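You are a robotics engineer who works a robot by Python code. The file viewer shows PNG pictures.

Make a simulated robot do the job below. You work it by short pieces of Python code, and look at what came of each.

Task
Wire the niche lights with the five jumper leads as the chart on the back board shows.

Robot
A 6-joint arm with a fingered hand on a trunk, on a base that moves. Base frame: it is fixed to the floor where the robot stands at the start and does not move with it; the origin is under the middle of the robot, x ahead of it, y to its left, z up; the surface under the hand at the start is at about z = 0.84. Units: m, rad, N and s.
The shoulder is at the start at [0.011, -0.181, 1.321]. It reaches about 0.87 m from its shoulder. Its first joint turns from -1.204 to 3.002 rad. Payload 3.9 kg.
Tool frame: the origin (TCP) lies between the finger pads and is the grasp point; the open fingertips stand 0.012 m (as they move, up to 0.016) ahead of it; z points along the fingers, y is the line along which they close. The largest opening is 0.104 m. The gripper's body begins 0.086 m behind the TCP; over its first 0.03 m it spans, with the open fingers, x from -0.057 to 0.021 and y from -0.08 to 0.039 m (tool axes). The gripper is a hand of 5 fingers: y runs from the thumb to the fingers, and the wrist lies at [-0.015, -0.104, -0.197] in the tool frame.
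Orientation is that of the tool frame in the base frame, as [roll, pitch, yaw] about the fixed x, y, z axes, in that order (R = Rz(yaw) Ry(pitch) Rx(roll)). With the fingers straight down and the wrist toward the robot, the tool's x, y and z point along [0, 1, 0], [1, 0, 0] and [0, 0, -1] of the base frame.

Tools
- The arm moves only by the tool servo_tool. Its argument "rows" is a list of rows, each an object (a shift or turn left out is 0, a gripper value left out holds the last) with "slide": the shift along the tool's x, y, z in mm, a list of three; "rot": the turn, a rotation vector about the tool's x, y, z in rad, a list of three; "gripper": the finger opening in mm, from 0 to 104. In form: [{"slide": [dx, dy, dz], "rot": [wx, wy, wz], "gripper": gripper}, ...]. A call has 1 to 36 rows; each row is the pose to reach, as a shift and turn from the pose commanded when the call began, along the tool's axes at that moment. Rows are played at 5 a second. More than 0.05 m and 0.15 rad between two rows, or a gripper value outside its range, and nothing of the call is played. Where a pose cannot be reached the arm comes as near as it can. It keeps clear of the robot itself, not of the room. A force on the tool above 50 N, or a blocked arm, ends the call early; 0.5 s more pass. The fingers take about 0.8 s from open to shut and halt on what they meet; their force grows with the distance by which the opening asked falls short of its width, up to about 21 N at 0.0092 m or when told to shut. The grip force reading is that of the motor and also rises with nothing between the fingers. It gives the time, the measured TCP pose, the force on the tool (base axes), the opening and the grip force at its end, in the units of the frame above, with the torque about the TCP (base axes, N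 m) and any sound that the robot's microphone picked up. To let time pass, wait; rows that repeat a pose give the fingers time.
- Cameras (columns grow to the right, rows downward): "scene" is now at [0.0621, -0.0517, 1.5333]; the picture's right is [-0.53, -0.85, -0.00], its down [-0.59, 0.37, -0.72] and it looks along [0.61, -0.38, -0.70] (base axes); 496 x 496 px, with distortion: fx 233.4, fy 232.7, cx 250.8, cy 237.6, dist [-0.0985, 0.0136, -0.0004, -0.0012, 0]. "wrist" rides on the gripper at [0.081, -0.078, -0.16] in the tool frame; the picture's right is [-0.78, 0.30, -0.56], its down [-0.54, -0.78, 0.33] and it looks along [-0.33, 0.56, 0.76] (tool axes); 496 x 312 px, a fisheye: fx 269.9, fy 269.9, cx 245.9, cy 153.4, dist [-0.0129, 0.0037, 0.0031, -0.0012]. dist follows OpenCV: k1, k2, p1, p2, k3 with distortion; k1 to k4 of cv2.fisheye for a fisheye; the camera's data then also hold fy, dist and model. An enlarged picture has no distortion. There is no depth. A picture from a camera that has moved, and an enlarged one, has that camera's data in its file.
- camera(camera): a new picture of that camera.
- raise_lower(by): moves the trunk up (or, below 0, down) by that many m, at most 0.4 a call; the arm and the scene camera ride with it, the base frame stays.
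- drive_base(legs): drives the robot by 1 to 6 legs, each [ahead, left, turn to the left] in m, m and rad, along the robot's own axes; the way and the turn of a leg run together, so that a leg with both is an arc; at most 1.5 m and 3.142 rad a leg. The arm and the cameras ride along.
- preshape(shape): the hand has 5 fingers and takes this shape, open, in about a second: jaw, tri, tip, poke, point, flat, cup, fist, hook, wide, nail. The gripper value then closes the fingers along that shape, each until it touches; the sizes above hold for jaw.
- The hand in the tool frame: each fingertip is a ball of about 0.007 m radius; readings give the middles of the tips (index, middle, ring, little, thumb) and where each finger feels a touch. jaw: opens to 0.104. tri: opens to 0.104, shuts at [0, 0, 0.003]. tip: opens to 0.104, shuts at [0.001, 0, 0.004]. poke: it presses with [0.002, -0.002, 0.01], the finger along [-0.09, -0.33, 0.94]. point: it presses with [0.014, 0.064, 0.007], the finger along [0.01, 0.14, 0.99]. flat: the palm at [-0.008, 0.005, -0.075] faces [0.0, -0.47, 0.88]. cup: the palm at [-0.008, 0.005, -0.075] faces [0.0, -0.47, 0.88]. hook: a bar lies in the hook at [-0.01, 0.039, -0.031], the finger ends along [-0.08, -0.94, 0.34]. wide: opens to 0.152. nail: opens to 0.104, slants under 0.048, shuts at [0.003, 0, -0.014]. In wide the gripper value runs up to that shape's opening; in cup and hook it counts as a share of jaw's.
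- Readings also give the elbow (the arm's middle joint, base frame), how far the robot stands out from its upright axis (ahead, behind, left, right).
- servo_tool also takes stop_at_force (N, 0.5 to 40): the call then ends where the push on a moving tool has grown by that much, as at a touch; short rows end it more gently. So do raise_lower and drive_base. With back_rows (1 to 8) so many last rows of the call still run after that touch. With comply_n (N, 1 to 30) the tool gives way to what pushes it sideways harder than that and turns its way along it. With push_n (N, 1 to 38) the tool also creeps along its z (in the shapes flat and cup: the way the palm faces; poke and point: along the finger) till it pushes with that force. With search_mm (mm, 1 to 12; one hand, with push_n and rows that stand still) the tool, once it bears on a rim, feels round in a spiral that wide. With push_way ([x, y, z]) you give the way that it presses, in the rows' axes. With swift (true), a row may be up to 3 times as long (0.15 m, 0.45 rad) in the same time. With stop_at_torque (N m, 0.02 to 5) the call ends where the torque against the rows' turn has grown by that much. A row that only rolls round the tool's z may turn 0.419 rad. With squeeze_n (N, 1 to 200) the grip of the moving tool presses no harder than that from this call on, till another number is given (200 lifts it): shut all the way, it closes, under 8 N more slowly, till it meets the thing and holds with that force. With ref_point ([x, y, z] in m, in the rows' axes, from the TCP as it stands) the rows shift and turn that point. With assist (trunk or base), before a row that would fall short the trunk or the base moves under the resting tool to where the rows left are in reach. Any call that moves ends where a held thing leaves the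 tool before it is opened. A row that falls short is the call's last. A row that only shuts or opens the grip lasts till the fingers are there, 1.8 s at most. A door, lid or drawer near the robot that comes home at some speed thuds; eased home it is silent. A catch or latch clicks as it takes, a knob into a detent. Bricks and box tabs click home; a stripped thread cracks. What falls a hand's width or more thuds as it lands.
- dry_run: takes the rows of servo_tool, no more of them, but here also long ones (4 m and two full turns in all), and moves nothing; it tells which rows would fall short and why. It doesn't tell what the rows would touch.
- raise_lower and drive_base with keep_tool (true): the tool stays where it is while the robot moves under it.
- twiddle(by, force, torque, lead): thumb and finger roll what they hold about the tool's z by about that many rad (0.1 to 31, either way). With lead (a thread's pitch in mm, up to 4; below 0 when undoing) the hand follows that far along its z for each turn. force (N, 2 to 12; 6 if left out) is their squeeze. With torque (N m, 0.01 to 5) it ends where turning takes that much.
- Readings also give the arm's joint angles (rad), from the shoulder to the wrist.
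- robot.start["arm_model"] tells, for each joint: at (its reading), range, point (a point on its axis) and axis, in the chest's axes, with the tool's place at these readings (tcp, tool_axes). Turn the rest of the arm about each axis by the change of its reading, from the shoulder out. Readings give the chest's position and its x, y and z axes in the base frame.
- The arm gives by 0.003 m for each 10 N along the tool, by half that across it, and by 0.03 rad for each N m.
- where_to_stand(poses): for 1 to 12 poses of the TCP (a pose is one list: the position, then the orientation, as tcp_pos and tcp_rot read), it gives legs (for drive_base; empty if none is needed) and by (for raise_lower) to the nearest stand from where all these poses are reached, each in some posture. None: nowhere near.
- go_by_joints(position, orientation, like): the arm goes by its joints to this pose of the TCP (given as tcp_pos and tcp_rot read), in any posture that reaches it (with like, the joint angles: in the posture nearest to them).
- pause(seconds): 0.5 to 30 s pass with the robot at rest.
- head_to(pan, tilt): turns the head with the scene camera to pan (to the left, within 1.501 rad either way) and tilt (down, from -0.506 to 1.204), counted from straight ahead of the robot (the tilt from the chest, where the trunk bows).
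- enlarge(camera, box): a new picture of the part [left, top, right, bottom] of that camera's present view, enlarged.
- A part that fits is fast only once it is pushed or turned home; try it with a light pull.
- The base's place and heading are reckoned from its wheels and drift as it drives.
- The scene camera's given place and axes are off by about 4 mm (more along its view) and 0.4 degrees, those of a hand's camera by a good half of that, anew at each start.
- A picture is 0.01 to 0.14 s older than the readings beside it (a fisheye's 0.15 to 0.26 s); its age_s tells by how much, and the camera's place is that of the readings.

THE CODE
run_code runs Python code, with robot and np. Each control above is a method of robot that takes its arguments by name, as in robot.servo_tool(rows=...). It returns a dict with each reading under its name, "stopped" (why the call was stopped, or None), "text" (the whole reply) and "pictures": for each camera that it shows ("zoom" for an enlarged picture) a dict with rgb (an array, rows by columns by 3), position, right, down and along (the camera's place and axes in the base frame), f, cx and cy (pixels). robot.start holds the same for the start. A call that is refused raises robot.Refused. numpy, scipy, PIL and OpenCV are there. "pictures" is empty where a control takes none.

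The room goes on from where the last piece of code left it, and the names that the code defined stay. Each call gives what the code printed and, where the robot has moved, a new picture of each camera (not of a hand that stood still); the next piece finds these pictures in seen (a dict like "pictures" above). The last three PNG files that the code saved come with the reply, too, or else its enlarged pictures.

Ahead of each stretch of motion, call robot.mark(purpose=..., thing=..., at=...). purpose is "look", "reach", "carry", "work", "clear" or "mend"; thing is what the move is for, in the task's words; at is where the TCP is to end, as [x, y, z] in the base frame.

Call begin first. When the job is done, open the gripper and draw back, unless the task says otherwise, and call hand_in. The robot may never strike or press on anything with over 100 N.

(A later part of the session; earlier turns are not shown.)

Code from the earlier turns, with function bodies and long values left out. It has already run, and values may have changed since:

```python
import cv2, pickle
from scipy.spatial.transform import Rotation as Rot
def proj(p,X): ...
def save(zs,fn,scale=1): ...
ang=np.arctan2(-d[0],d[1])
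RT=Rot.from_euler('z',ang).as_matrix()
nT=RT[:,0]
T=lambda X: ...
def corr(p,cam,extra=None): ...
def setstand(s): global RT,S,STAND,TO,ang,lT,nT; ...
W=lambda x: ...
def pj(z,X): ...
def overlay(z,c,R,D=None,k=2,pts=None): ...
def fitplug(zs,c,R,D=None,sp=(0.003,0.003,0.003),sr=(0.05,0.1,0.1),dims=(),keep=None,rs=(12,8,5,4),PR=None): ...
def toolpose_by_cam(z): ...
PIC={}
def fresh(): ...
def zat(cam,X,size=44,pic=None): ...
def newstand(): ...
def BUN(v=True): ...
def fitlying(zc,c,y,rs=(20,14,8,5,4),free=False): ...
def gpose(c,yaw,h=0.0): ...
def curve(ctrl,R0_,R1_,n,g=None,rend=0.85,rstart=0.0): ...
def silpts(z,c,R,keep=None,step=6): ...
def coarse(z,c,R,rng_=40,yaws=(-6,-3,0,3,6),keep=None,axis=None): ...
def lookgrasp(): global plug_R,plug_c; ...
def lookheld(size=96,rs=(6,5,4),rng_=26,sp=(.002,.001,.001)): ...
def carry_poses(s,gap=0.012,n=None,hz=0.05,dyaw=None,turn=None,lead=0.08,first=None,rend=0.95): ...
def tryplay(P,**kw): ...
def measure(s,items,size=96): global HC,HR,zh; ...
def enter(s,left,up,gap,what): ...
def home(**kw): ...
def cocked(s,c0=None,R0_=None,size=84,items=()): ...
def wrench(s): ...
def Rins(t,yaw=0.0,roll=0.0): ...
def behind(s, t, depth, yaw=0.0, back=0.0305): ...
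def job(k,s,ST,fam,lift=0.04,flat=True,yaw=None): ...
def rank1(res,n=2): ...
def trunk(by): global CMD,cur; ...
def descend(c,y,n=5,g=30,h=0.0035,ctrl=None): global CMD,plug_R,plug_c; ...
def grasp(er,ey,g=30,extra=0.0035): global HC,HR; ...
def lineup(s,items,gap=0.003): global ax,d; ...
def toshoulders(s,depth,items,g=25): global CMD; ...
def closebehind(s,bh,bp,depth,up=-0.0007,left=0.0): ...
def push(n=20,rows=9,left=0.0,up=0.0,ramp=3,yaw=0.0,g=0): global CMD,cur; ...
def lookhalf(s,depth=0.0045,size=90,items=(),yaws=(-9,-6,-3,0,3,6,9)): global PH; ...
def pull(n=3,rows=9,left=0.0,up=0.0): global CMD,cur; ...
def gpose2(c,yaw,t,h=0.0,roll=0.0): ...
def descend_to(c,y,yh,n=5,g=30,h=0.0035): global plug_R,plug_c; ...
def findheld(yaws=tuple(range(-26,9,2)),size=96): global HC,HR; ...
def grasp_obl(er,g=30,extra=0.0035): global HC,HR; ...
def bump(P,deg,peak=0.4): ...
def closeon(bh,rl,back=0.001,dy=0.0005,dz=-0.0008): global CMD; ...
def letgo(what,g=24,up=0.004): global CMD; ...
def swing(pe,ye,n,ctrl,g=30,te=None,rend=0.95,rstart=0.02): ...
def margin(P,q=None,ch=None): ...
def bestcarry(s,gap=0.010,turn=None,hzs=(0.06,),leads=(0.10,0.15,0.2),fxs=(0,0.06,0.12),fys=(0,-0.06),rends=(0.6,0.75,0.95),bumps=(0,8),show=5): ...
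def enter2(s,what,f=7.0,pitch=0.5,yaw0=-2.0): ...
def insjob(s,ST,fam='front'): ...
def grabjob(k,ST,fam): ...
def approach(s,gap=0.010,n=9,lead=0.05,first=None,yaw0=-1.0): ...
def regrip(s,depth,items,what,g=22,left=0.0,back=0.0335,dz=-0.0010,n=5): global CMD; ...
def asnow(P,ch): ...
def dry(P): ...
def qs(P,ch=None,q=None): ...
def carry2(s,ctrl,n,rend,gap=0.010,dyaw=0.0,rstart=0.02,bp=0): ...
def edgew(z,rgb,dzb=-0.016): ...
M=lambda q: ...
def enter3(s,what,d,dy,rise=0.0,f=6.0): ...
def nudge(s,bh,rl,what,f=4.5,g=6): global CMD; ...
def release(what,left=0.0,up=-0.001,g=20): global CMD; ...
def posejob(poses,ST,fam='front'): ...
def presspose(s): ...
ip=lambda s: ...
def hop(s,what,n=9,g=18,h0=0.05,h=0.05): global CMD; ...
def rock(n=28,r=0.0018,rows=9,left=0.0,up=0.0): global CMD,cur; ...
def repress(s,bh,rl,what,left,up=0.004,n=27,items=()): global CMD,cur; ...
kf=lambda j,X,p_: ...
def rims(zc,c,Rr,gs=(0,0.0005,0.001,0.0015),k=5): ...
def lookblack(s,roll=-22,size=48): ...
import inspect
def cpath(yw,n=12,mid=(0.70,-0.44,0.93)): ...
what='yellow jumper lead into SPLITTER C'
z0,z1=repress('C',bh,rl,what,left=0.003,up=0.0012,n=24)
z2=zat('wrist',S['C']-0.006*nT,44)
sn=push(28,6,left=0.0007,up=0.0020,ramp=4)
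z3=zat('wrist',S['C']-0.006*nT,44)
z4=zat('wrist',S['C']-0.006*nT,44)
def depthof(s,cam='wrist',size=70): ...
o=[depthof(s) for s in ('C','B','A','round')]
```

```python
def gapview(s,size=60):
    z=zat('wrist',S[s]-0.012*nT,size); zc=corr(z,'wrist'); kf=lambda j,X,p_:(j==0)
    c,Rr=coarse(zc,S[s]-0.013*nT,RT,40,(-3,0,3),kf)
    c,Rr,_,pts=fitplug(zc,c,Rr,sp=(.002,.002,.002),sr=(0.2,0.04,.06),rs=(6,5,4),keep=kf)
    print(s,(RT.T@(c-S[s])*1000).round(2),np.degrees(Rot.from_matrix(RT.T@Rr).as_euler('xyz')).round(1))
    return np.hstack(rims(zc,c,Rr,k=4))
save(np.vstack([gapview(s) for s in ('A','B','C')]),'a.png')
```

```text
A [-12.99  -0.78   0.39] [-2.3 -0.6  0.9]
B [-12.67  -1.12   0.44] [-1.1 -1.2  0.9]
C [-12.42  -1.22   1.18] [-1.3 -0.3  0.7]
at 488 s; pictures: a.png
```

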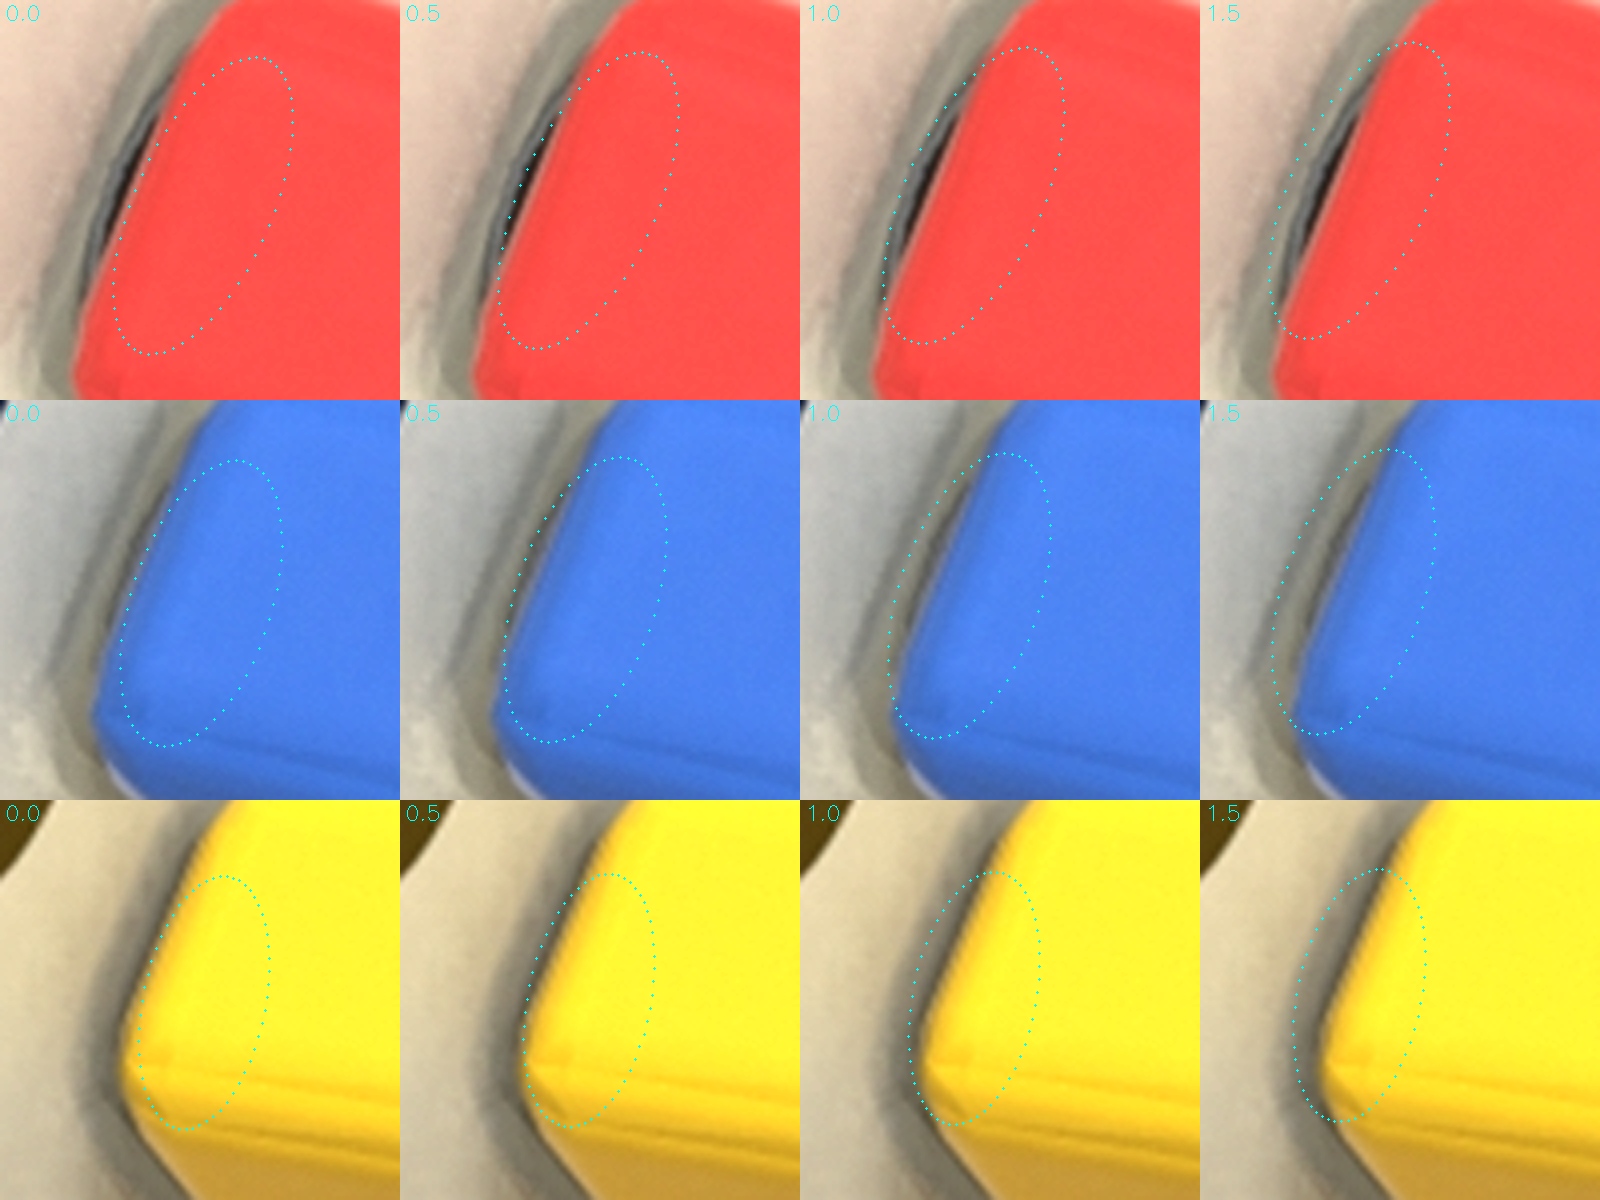

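```python
def gapview2(s,size=40,k=4):
    z=zat('wrist',S[s]-0.012*nT,size); zc=corr(z,'wrist'); kf=lambda j,X,p_:(j==0)
    c,Rr=coarse(zc,S[s]-0.013*nT,RT,40,(-3,0,3),kf)
    c,Rr,_,pts=fitplug(zc,c,Rr,sp=(.002,.002,.001),sr=(0.1,0.04,.06),rs=(6,5,4),keep=kf)
    print(s,(RT.T@(c-S[s])*1000).round(2),np.degrees(Rot.from_matrix(RT.T@Rr).as_euler('xyz')).round(1))
    return np.hstack(rims(zc,c,Rr,k=k))
for s in ('sin','round','square','bar'): print(s,np.round(proj(PIC['wrist'],S[s])))
save(np.vstack([gapview2(s) for s in ('round','square')]),'a.png')
save([zat('wrist',S[s]-0.008*nT,24) for s in ('round','square','bar')],'b.png')
```

```text
sin [144. 349.]
round [256.  82.]
square [278.  35.]
bar [291.   7.]
round [-12.97  -1.42   1.17] [ 2.9 -1.  -1.3]
square [-13.22  -1.85   0.95] [ 1.1 -2.  -1.8]
at 488 s; pictures: a.png, b.png
```

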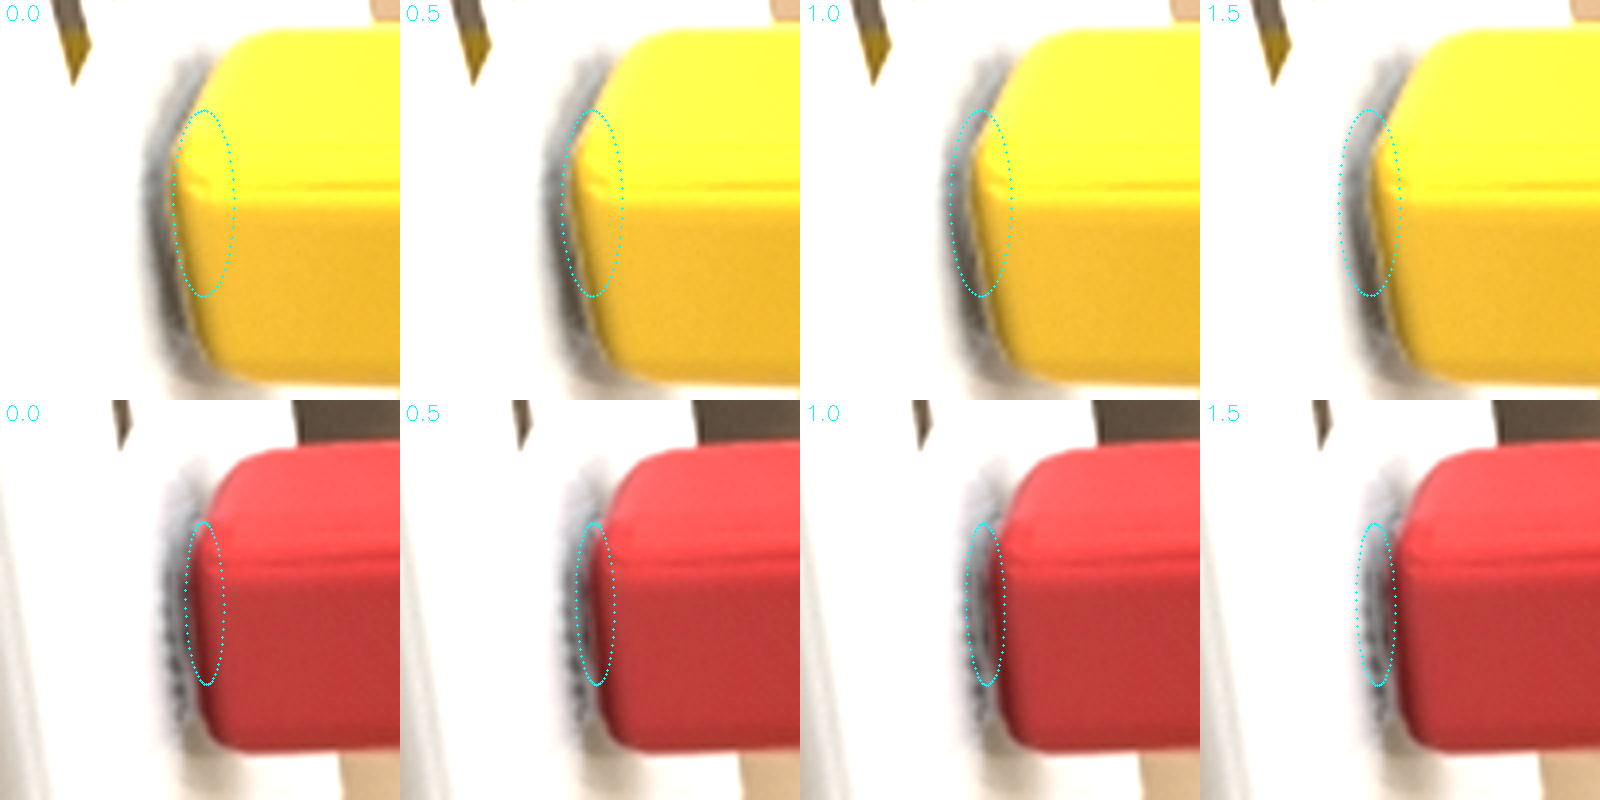

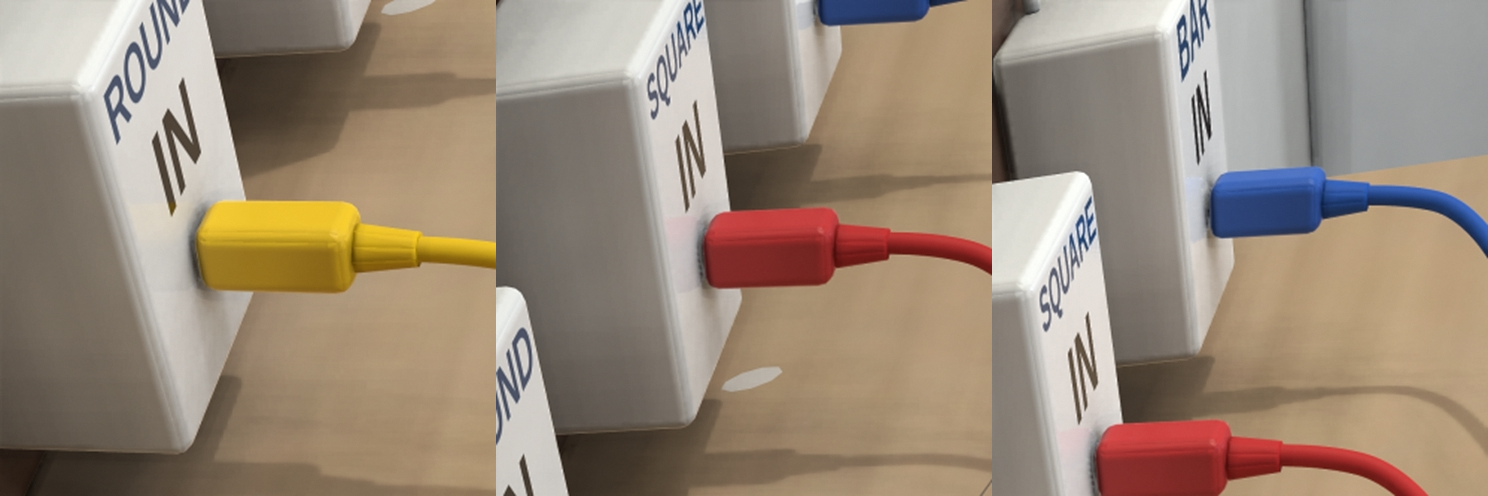

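```python
whatA='red jumper lead in SPLITTER A'
fresh(); CMD=toolpose_by_cam(PIC['wrist']); p0,R0c=CMD
pe,Re=behind('A',np.radians(50),0.008,back=0.034); pe=pe+[0,0,-0.001]
P=curve([p0,p0+[0,0,0.05]-0.004*nT,pe+[0,0,0.05]-0.004*nT,pe],R0c,Re,9,18,0.8)
print(margin(P),dry(P)); print(np.c_[np.array([T(p[0]) for p in P]).round(3),qs(P)])
if margin(P)[0]>0.05 and hop('A',whatA,n=9,g=18):
    bh,rl=lookhalf('A',0.008)
```

```text
(np.float64(0.5067568141736656), np.float64(0.050508468994194367)) every row is in reach
[[ 0.807 -0.476  0.903  0.39   0.27   1.2   -0.73  -1.18   2.41 ]
 [ 0.806 -0.472  0.914  0.39   0.26   1.23  -0.72  -1.21   2.38 ]
 [ 0.805 -0.462  0.924  0.4    0.24   1.26  -0.73  -1.24   2.36 ]
 [ 0.804 -0.447  0.928  0.42   0.21   1.26  -0.76  -1.25   2.35 ]
 [ 0.803 -0.429  0.926  0.43   0.17   1.24  -0.8   -1.26   2.36 ]
 [ 0.803 -0.414  0.918  0.45   0.14   1.2   -0.84  -1.24   2.39 ]
 [ 0.803 -0.404  0.906  0.46   0.12   1.15  -0.88  -1.22   2.43 ]
 [ 0.804 -0.4    0.894  0.46   0.11   1.1   -0.9   -1.2    2.47 ]
 [ 0.805 -0.399  0.886  0.46   0.11   1.07  -0.91  -1.18   2.5  ]]
margins [0.59, 0.62, 0.64, 0.61, 0.57, 0.54, 0.52, 0.51, 0.51] end q [ 0.46  0.11  0.    1.07 -0.91 -1.18  2.5 ] step 0.018 0.001
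t 490.5 stop None tcp [ 0.7123 -0.538   0.8848] T [ 0.805  -0.3977  0.8848] rot [-3.136, -0.879, -0.192] F [0.8, 0.0, 0.5] M [-0.04, -0.02, 0.0] open 0.0154 gf 0.1 
 q [0.461, 0.098, 0.0, 1.075, -0.923, -1.183, 2.503] base [0.04, -0.2631, 0.238] chest [0.0157, -0.2676, 1.279] tips [0.0005, 0.0163, 0.0043] [-0.0005, -0.0168, 0.0029]
  joints allow a turn about the tool's z of: [0.873, -1.745]
  err mm [ 0.0884  1.1585 -1.3288] mrad [ 3.5686 -6.3425  0.2746]
plug centre - hole [-14.1602   1.9824  -1.5742] yaw,pitch [-0.6068 -0.1905] 
 relief - hole [-33.159    2.1836  -1.5111] balls - hole [-35.1705   1.3634  -3.4256] by reading [-36.7752   0.2175  -4.126 ]
at 490 s; pictures: scene, wrist, a.png
```

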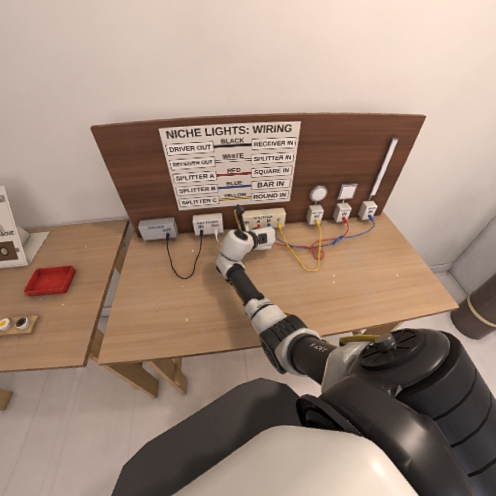

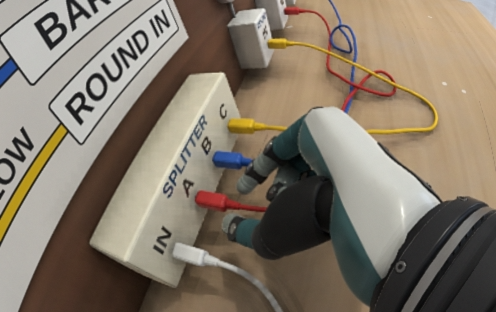

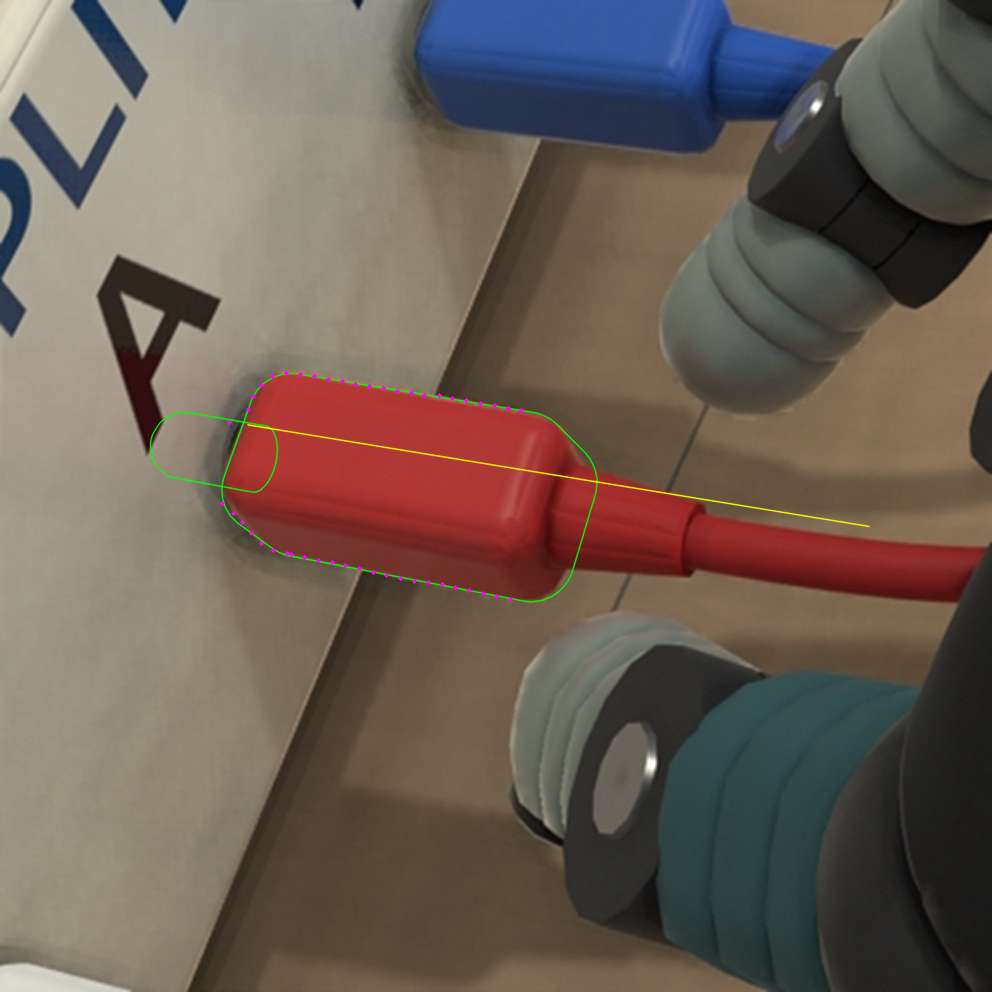

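```python
gsin=gapview('sin',56)
z0,z1=repress('A',bh,rl,whatA,left=0.0022,up=0.0045,n=27)
save(gsin,'c.png')
```

```text
sin [-13.1    1.21  -2.22] [-8.6  1.6 -0.4]
shift [1.     1.3203 0.9145]
t 492.1 stop None tcp [ 0.7131 -0.5368  0.8883] T [ 0.8055 -0.3964  0.8883] rot [-3.136, -0.881, -0.194] F [-1.0, -1.6, 1.4] M [0.0, -0.02, -0.01] open 0.0064 gf 5.0 
 q [0.468, 0.098, 0.0, 1.068, -0.925, -1.183, 2.503] base [0.04, -0.2631, 0.238] chest [0.0152, -0.2677, 1.279] tips [0.0017, 0.0059, 0.003] [0.0002, -0.0079, 0.0012]
  touch: [[0.0001, 0.002, 0.0052], -, -, -, [-0.0007, -0.0029, 0.0041]] | joints allow a turn about the tool's z of: [0.873, -1.745]
  err mm [-0.1582 -0.1935  3.7117] mrad [-0.4025 -3.0328  0.5359]
t 494.3 stop None tcp [ 0.7203 -0.5391  0.892 ] T [ 0.813  -0.3973  0.892 ] rot [-3.139, -0.869, -0.201] F [-28.1, 3.0, 3.3] M [-0.01, 0.03, -0.16] open 0.0076 gf 5.1 
 q [0.515, 0.101, 0.0, 1.002, -0.922, -1.183, 2.506] base [0.04, -0.2631, 0.238] chest [0.0097, -0.2681, 1.2793] tips [0.0017, 0.0059, 0.003] [-0.0011, -0.0083, 0.0018]
  touch: [[0.0031, 0.0052, 0.0061], -, -, -, [-0.001, -0.0037, 0.0045]] | joints allow a turn about the tool's z of: [0.873, -1.745]
moved [ 7.503 -0.914  3.7  ] F [-28.1656  -2.304    3.3   ]
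plug centre - hole [-13.1001  -0.2379  -0.424 ] yaw,pitch [ 0.601  -0.2035] 
 relief - hole [-32.099   -0.4372  -0.3565] balls - hole [-28.7622   1.6075   2.8842] by reading [-29.4432   1.5526   4.0513]
at 494 s; pictures: scene, wrist, a.png, b.png, c.png
```

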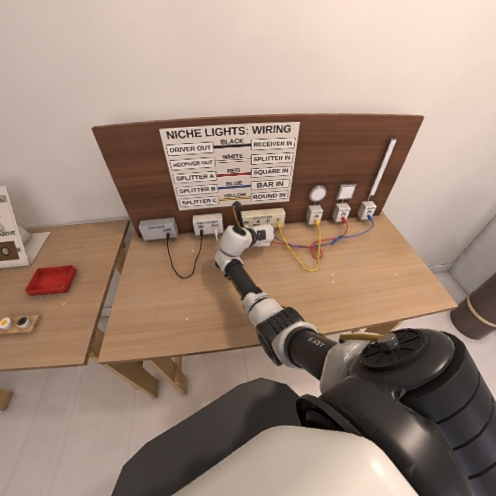

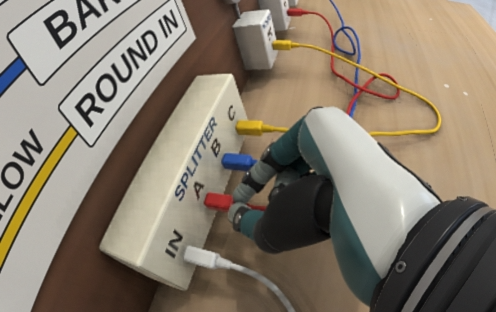

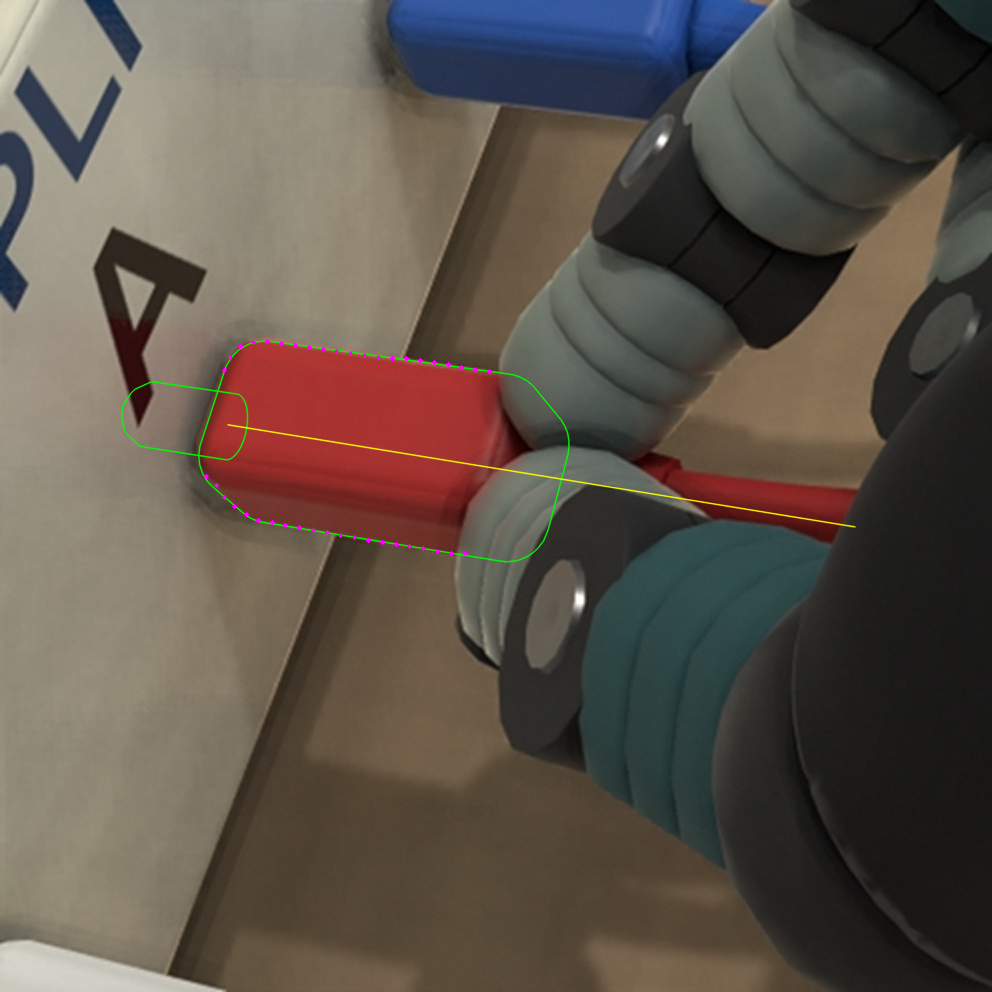

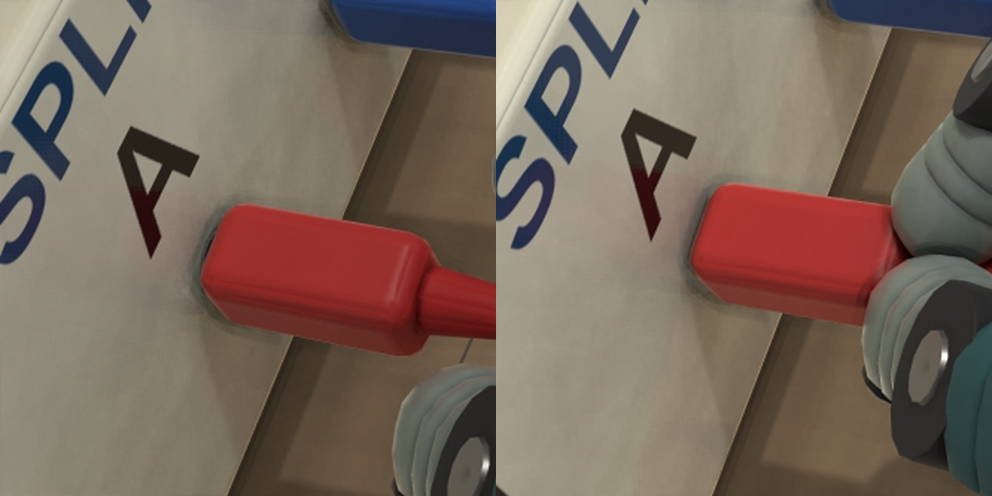

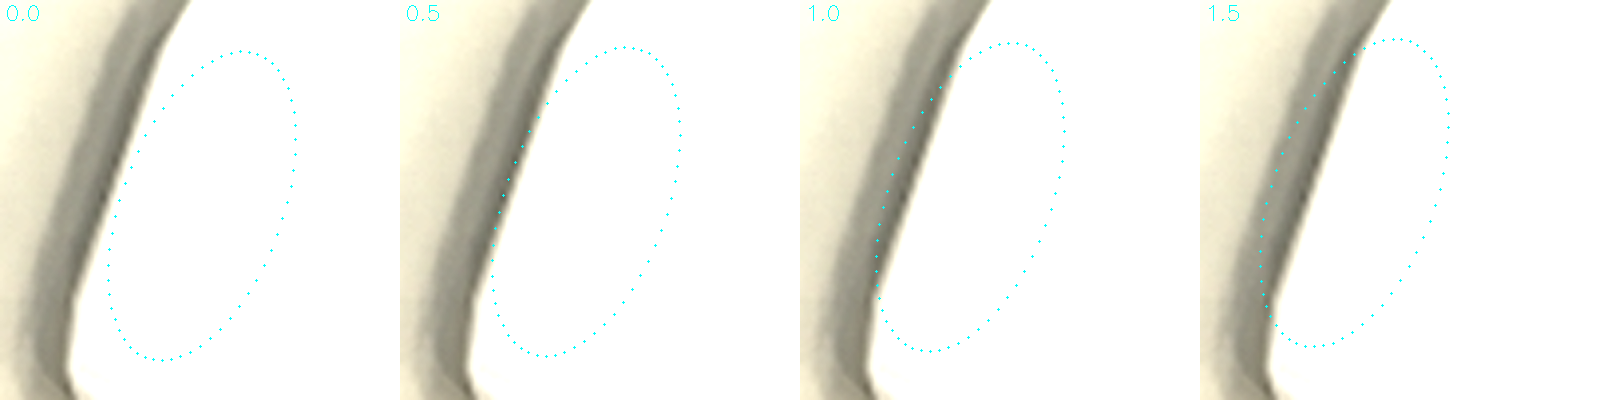

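```python
release(whatA,left=-0.0010,up=0.0008,g=19)
fresh()
save(np.vstack([gapview(s) for s in ('A','B','C')]),'a.png',0.8)
save([zat('wrist',S[s]-0.008*nT,40) for s in ('sin','A','B','C')],'b.png',0.75)
```

```text
t 495.3 stop None tcp [ 0.7182 -0.5385  0.8912] T [ 0.8108 -0.3971  0.8912] rot [-3.137, -0.879, -0.194] F [-6.9, -0.3, 1.9] M [-0.03, 0.01, -0.06] open 0.0075 gf 5.4 
 q [0.49, 0.099, 0.0, 1.047, -0.92, -1.187, 2.498] base [0.0403, -0.2632, 0.238] chest [0.0158, -0.2677, 1.2792] tips [0.0013, 0.0072, 0.0033] [0.0008, -0.0083, 0.0022]
  touch: [[0.002, 0.0052, 0.0062], -, -, -, [-0.0012, -0.0036, 0.0043]] | joints allow a turn about the tool's z of: [0.873, -1.745]
moved [-2.1751  0.197  -0.8   ] F [-6.7224 -1.5841  1.9   ]
t 496.2 stop None tcp [ 0.7159 -0.5372  0.894 ] T [ 0.8083 -0.3962  0.894 ] rot [-3.132, -0.878, -0.196] F [-1.0, 0.0, -0.9] M [-0.04, -0.01, 0.03] open 0.0191 gf 0.0 
 q [0.478, 0.096, 0.0, 1.079, -0.918, -1.196, 2.485] base [0.0401, -0.2631, 0.238] chest [0.0158, -0.2685, 1.2777] tips [0.0003, 0.0175, 0.0039] [0.0005, -0.0164, 0.003]
  joints allow a turn about the tool's z of: [0.873, -1.745]
  err mm [1.1209 0.0213 1.5723] mrad [ 2.6894 -1.2694  4.3265]
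A [-12.26  -1.18   0.79] [-6.7 -1.   0.9]
B [-14.1   -0.25   2.44] [-7.6 -1.1  0.6]
C [-12.53  -1.95   0.71] [-3.2 -0.8  1.1]
at 496 s; pictures: scene, wrist, a.png, b.png
```

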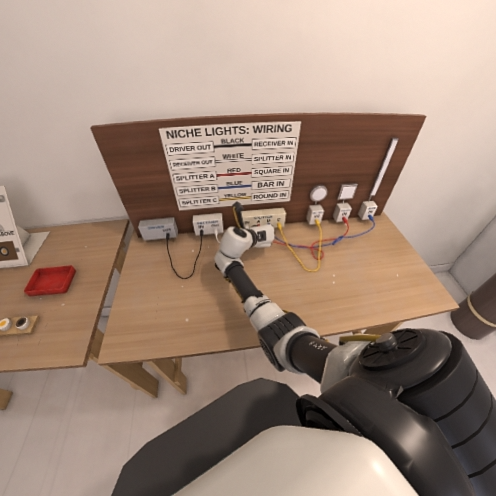

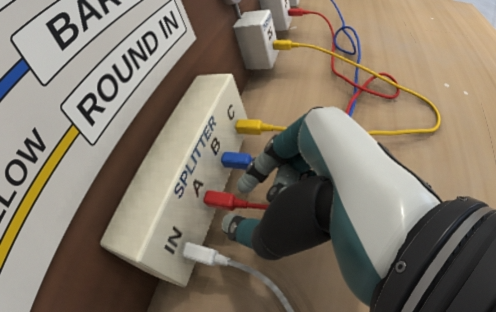

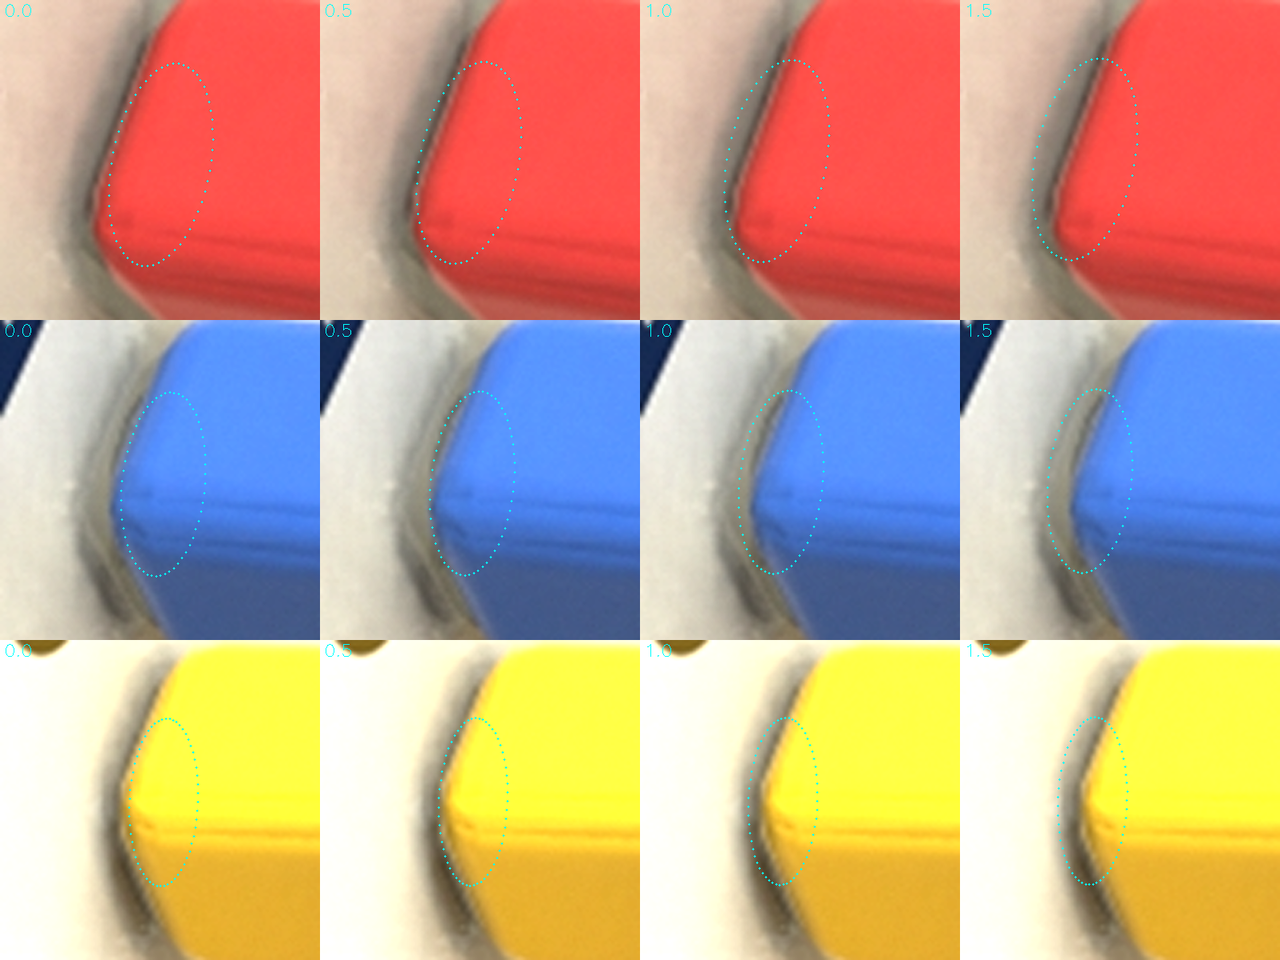

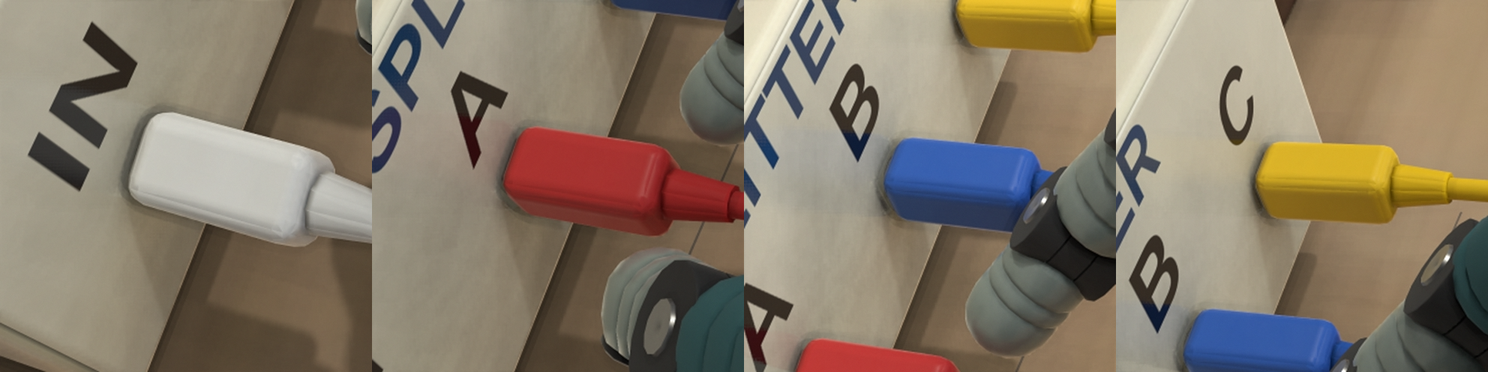

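```python
fresh(); CMD=toolpose_by_cam(PIC['wrist']); p0=CMD[0]
best=None
for pe_,te in [((0.60,-0.42,0.99),45),((0.62,-0.40,0.99),45),((0.64,-0.40,1.0),45),((0.60,-0.38,0.98),40)]:
    pe=W(pe_); P=swing(pe,ang,11,[p0+[0,0,0.06]-0.006*nT,W((0.74,-0.40,0.99))],g=20,te=np.radians(te))
    P=[(p,R_,float(np.interp(i,[0,2,7],[19,20,104]))) for i,(p,R_,g) in enumerate(P)]
    m=margin(P); print(pe_,te,m,dry(P),qs(P)[-1])
    if best is None and m[0]>0.1: best=P
P=best; print(np.array([list(T(p[0]))+[p[2]] for p in P]).round(3))
```

```text
(0.6, -0.42, 0.99) 45 (np.float64(0.3488517903693399), np.float64(0.13697747577443997)) would fall short: row 11 (row 11: the arm would meet the robot's body; short by 0.011 m and 0.0 rad; the last pose is in reach with the trunk moved by [ 0.03 -0.05  2.09 -0.94 -1.61  1.96]
(0.62, -0.4, 0.99) 45 (np.float64(0.31076609604344324), np.float64(0.12345721707848867)) would fall short: row 11 (row 11: the arm would meet the robot's body; short by 0.013 m and 0.0 rad; another posture of the arm reaches the last pose; [ 0.11 -0.09  2.   -0.98 -1.59  1.97]
(0.64, -0.4, 1.0) 45 (np.float64(0.3493854396692252), np.float64(0.11610957360918905)) every row is in reach [ 0.17 -0.05  1.96 -0.94 -1.62  1.96]
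(0.6, -0.38, 0.98) 40 (np.float64(0.21257906165018947), np.float64(0.12391982804338353)) would fall short: row 10, 11 (row 10: the arm would meet the robot's body; short by 0.007 m and 0.0 rad; another posture of the arm reaches the last p [ 0.11 -0.19  2.   -1.04 -1.62  1.89]
[[  0.808  -0.395   0.902  19.   ]
 [  0.804  -0.395   0.914  19.5  ]
 [  0.797  -0.396   0.928  20.   ]
 [  0.785  -0.397   0.943  36.8  ]
 [  0.766  -0.399   0.958  53.6  ]
 [  0.741  -0.402   0.97   70.4  ]
 [  0.711  -0.405   0.98   87.2  ]
 [  0.677  -0.409   0.985 104.   ]
 [  0.645  -0.414   0.989 104.   ]
 [  0.618  -0.417   0.99  104.   ]
 [  0.6    -0.42    0.99  104.   ]]
at 496 s; pictures: scene, wrist
```

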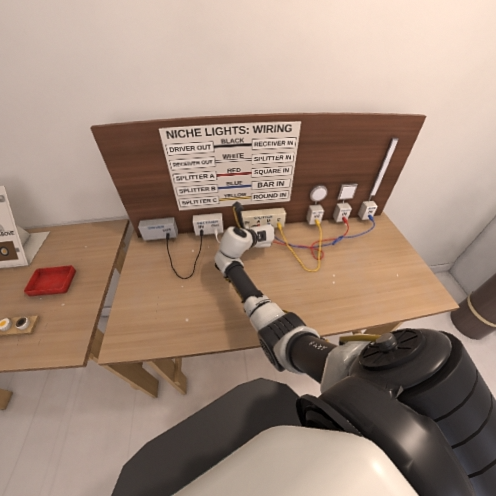

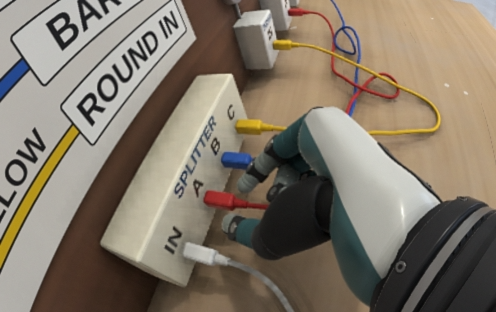

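```python
pe=W((0.625,-0.49,0.99)); P=swing(pe,ang+np.radians(5),11,[p0+[0,0,0.06]-0.006*nT,W((0.74,-0.42,0.99))],g=20,te=np.radians(43),rstart=0.15)
P=[(p,R_,float(np.interp(i,[0,2,7],[19,20,104]))) for i,(p,R_,g) in enumerate(P)]
print(margin(P),dry(P),qs(P)[-1])
robot.mark(purpose='clear',thing='wired niche lights',at=[float(v) for v in pe])
if tryplay(P):
    fresh()
    za=zat('scene',W((0.80,-0.20,0.88)),150); zb=zat('scene',W((0.80,-0.66,0.88)),150); save([za,zb],'a.png',1.5)
    save(zat('scene',W((0.887,-0.36,1.06)),170),'b.png',1.5)
```

```text
(np.float64(0.3011446869077554), np.float64(0.14214109243580064)) every row is in reach [-0.07  0.39  2.16 -0.5  -1.71  2.11]
margins [0.5, 0.5, 0.51, 0.52, 0.53, 0.52, 0.44, 0.39, 0.35, 0.32, 0.3] end q [-0.07  0.39  0.    2.16 -0.5  -1.71  2.11] step 0.033 0.034
t 499.4 stop None tcp [ 0.5179 -0.5975  0.9921] T [ 0.6251 -0.4925  0.9921] rot [3.139, -0.753, -0.098] F [0.0, -0.2, 0.0] M [0.0, 0.0, -0.02] open 0.0982 gf 0.0 
 q [-0.059, 0.374, 0.0, 2.164, -0.524, -1.714, 2.084] base [0.04, -0.2631, 0.238] chest [0.014, -0.2696, 1.2791] tips [-0.0003, 0.0594, 0.0022] [-0.0005, -0.0585, 0.0025]
  joints allow a turn about the tool's z of: [0.349, -1.047]
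  err mm [ 0.0961 -2.4599  2.1   ] mrad [-1.6645 -2.6662  0.942 ]
at 499 s; pictures: scene, wrist, a.png, b.png
```

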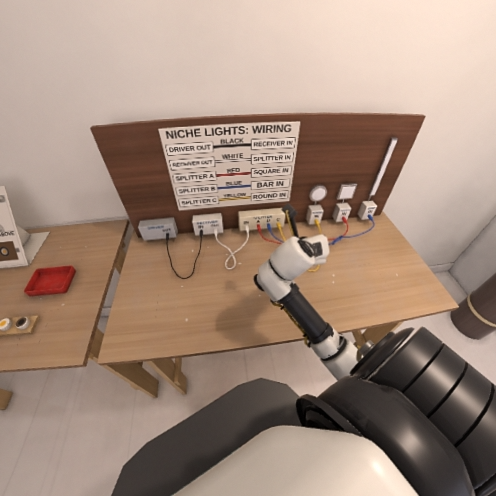

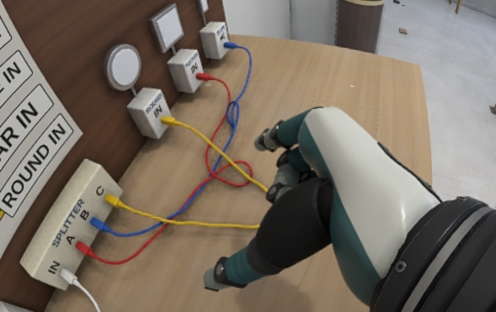

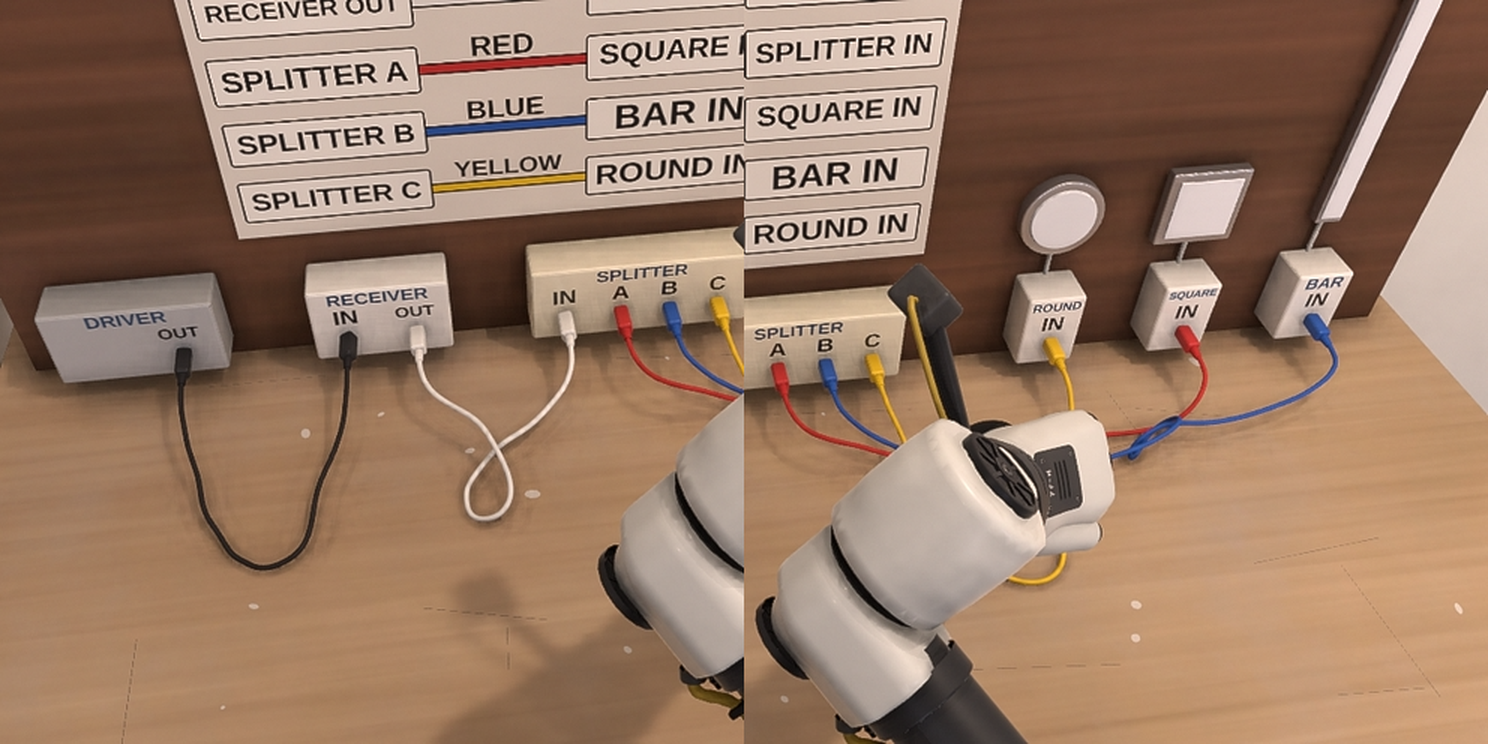

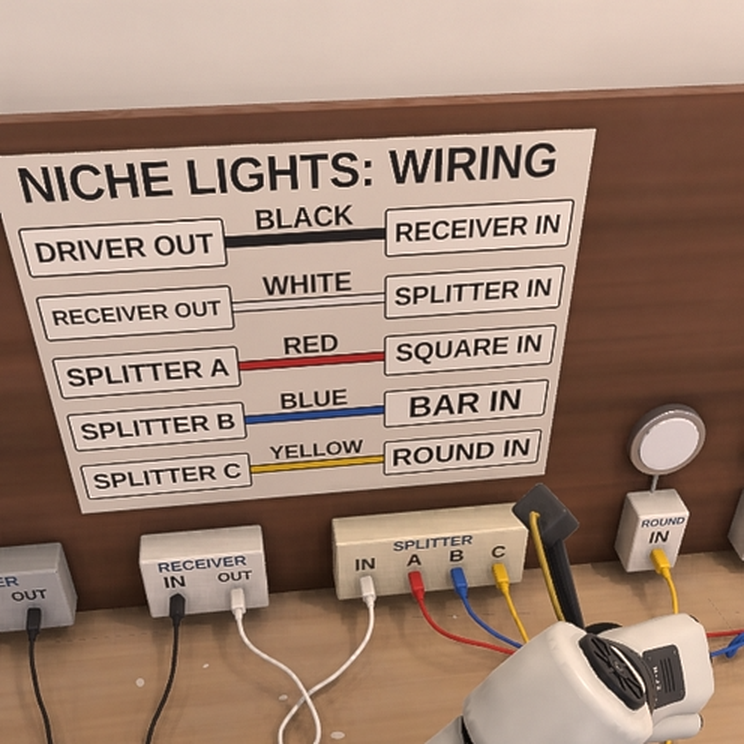

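```python
ims=[]; fresh()
for s in ['drv','rin','rout','sin','A','B','C','round','square','bar']:
    z=zat('scene',S[s]-0.012*nT,40); zc=corr(z,'scene'); kf=lambda j,X,p_:(j==0)
    c,Rr=coarse(zc,S[s]-0.013*nT,RT,20,(0,),kf)
    c[2]=S[s][2]
    c,Rr,_,pts=fitplug(zc,c,RT.copy(),sp=(.002,.002,1e-5),sr=(0.1,0.02,.04),rs=(6,4,3),keep=kf)
    print(s,(RT.T@(c-S[s])*1000).round(1))
    u,v=pj(zc,(S[s]-0.012*nT)[None])[0]
    t=cv2.resize(cv2.getRectSubPix(z['rgb'],(200,200),(float(u),float(v))),None,fx=1.5,fy=1.5,interpolation=cv2.INTER_CUBIC); cv2.putText(t,s,(4,20),0,0.7,(0,255,255),2); ims.append(t)
save(np.vstack([np.hstack(ims[:5]),np.hstack(ims[5:])]),'a.png')
save([zat('wrist',S[s]-0.008*nT,28) for s in ('C','round','square','bar')],'b.png',0.75)
save([robot.start['pictures']['scene'],PIC['scene']],'c.png',1.5)
```

```text
drv [-13.3  -0.9  -0. ]
rin [-12.7   0.7  -0. ]
rout [-13.4  -0.   -0. ]
sin [-13.3   0.2  -0. ]
A [-12.4   0.    0. ]
B [-13.5   0.1  -0. ]
C [-13.    0.1  -0. ]
round [-13.6   0.6  -0. ]
square [-13.5   0.9  -0. ]
bar [-14.4   1.7  -0. ]
at 499 s; pictures: a.png, b.png, c.png
```

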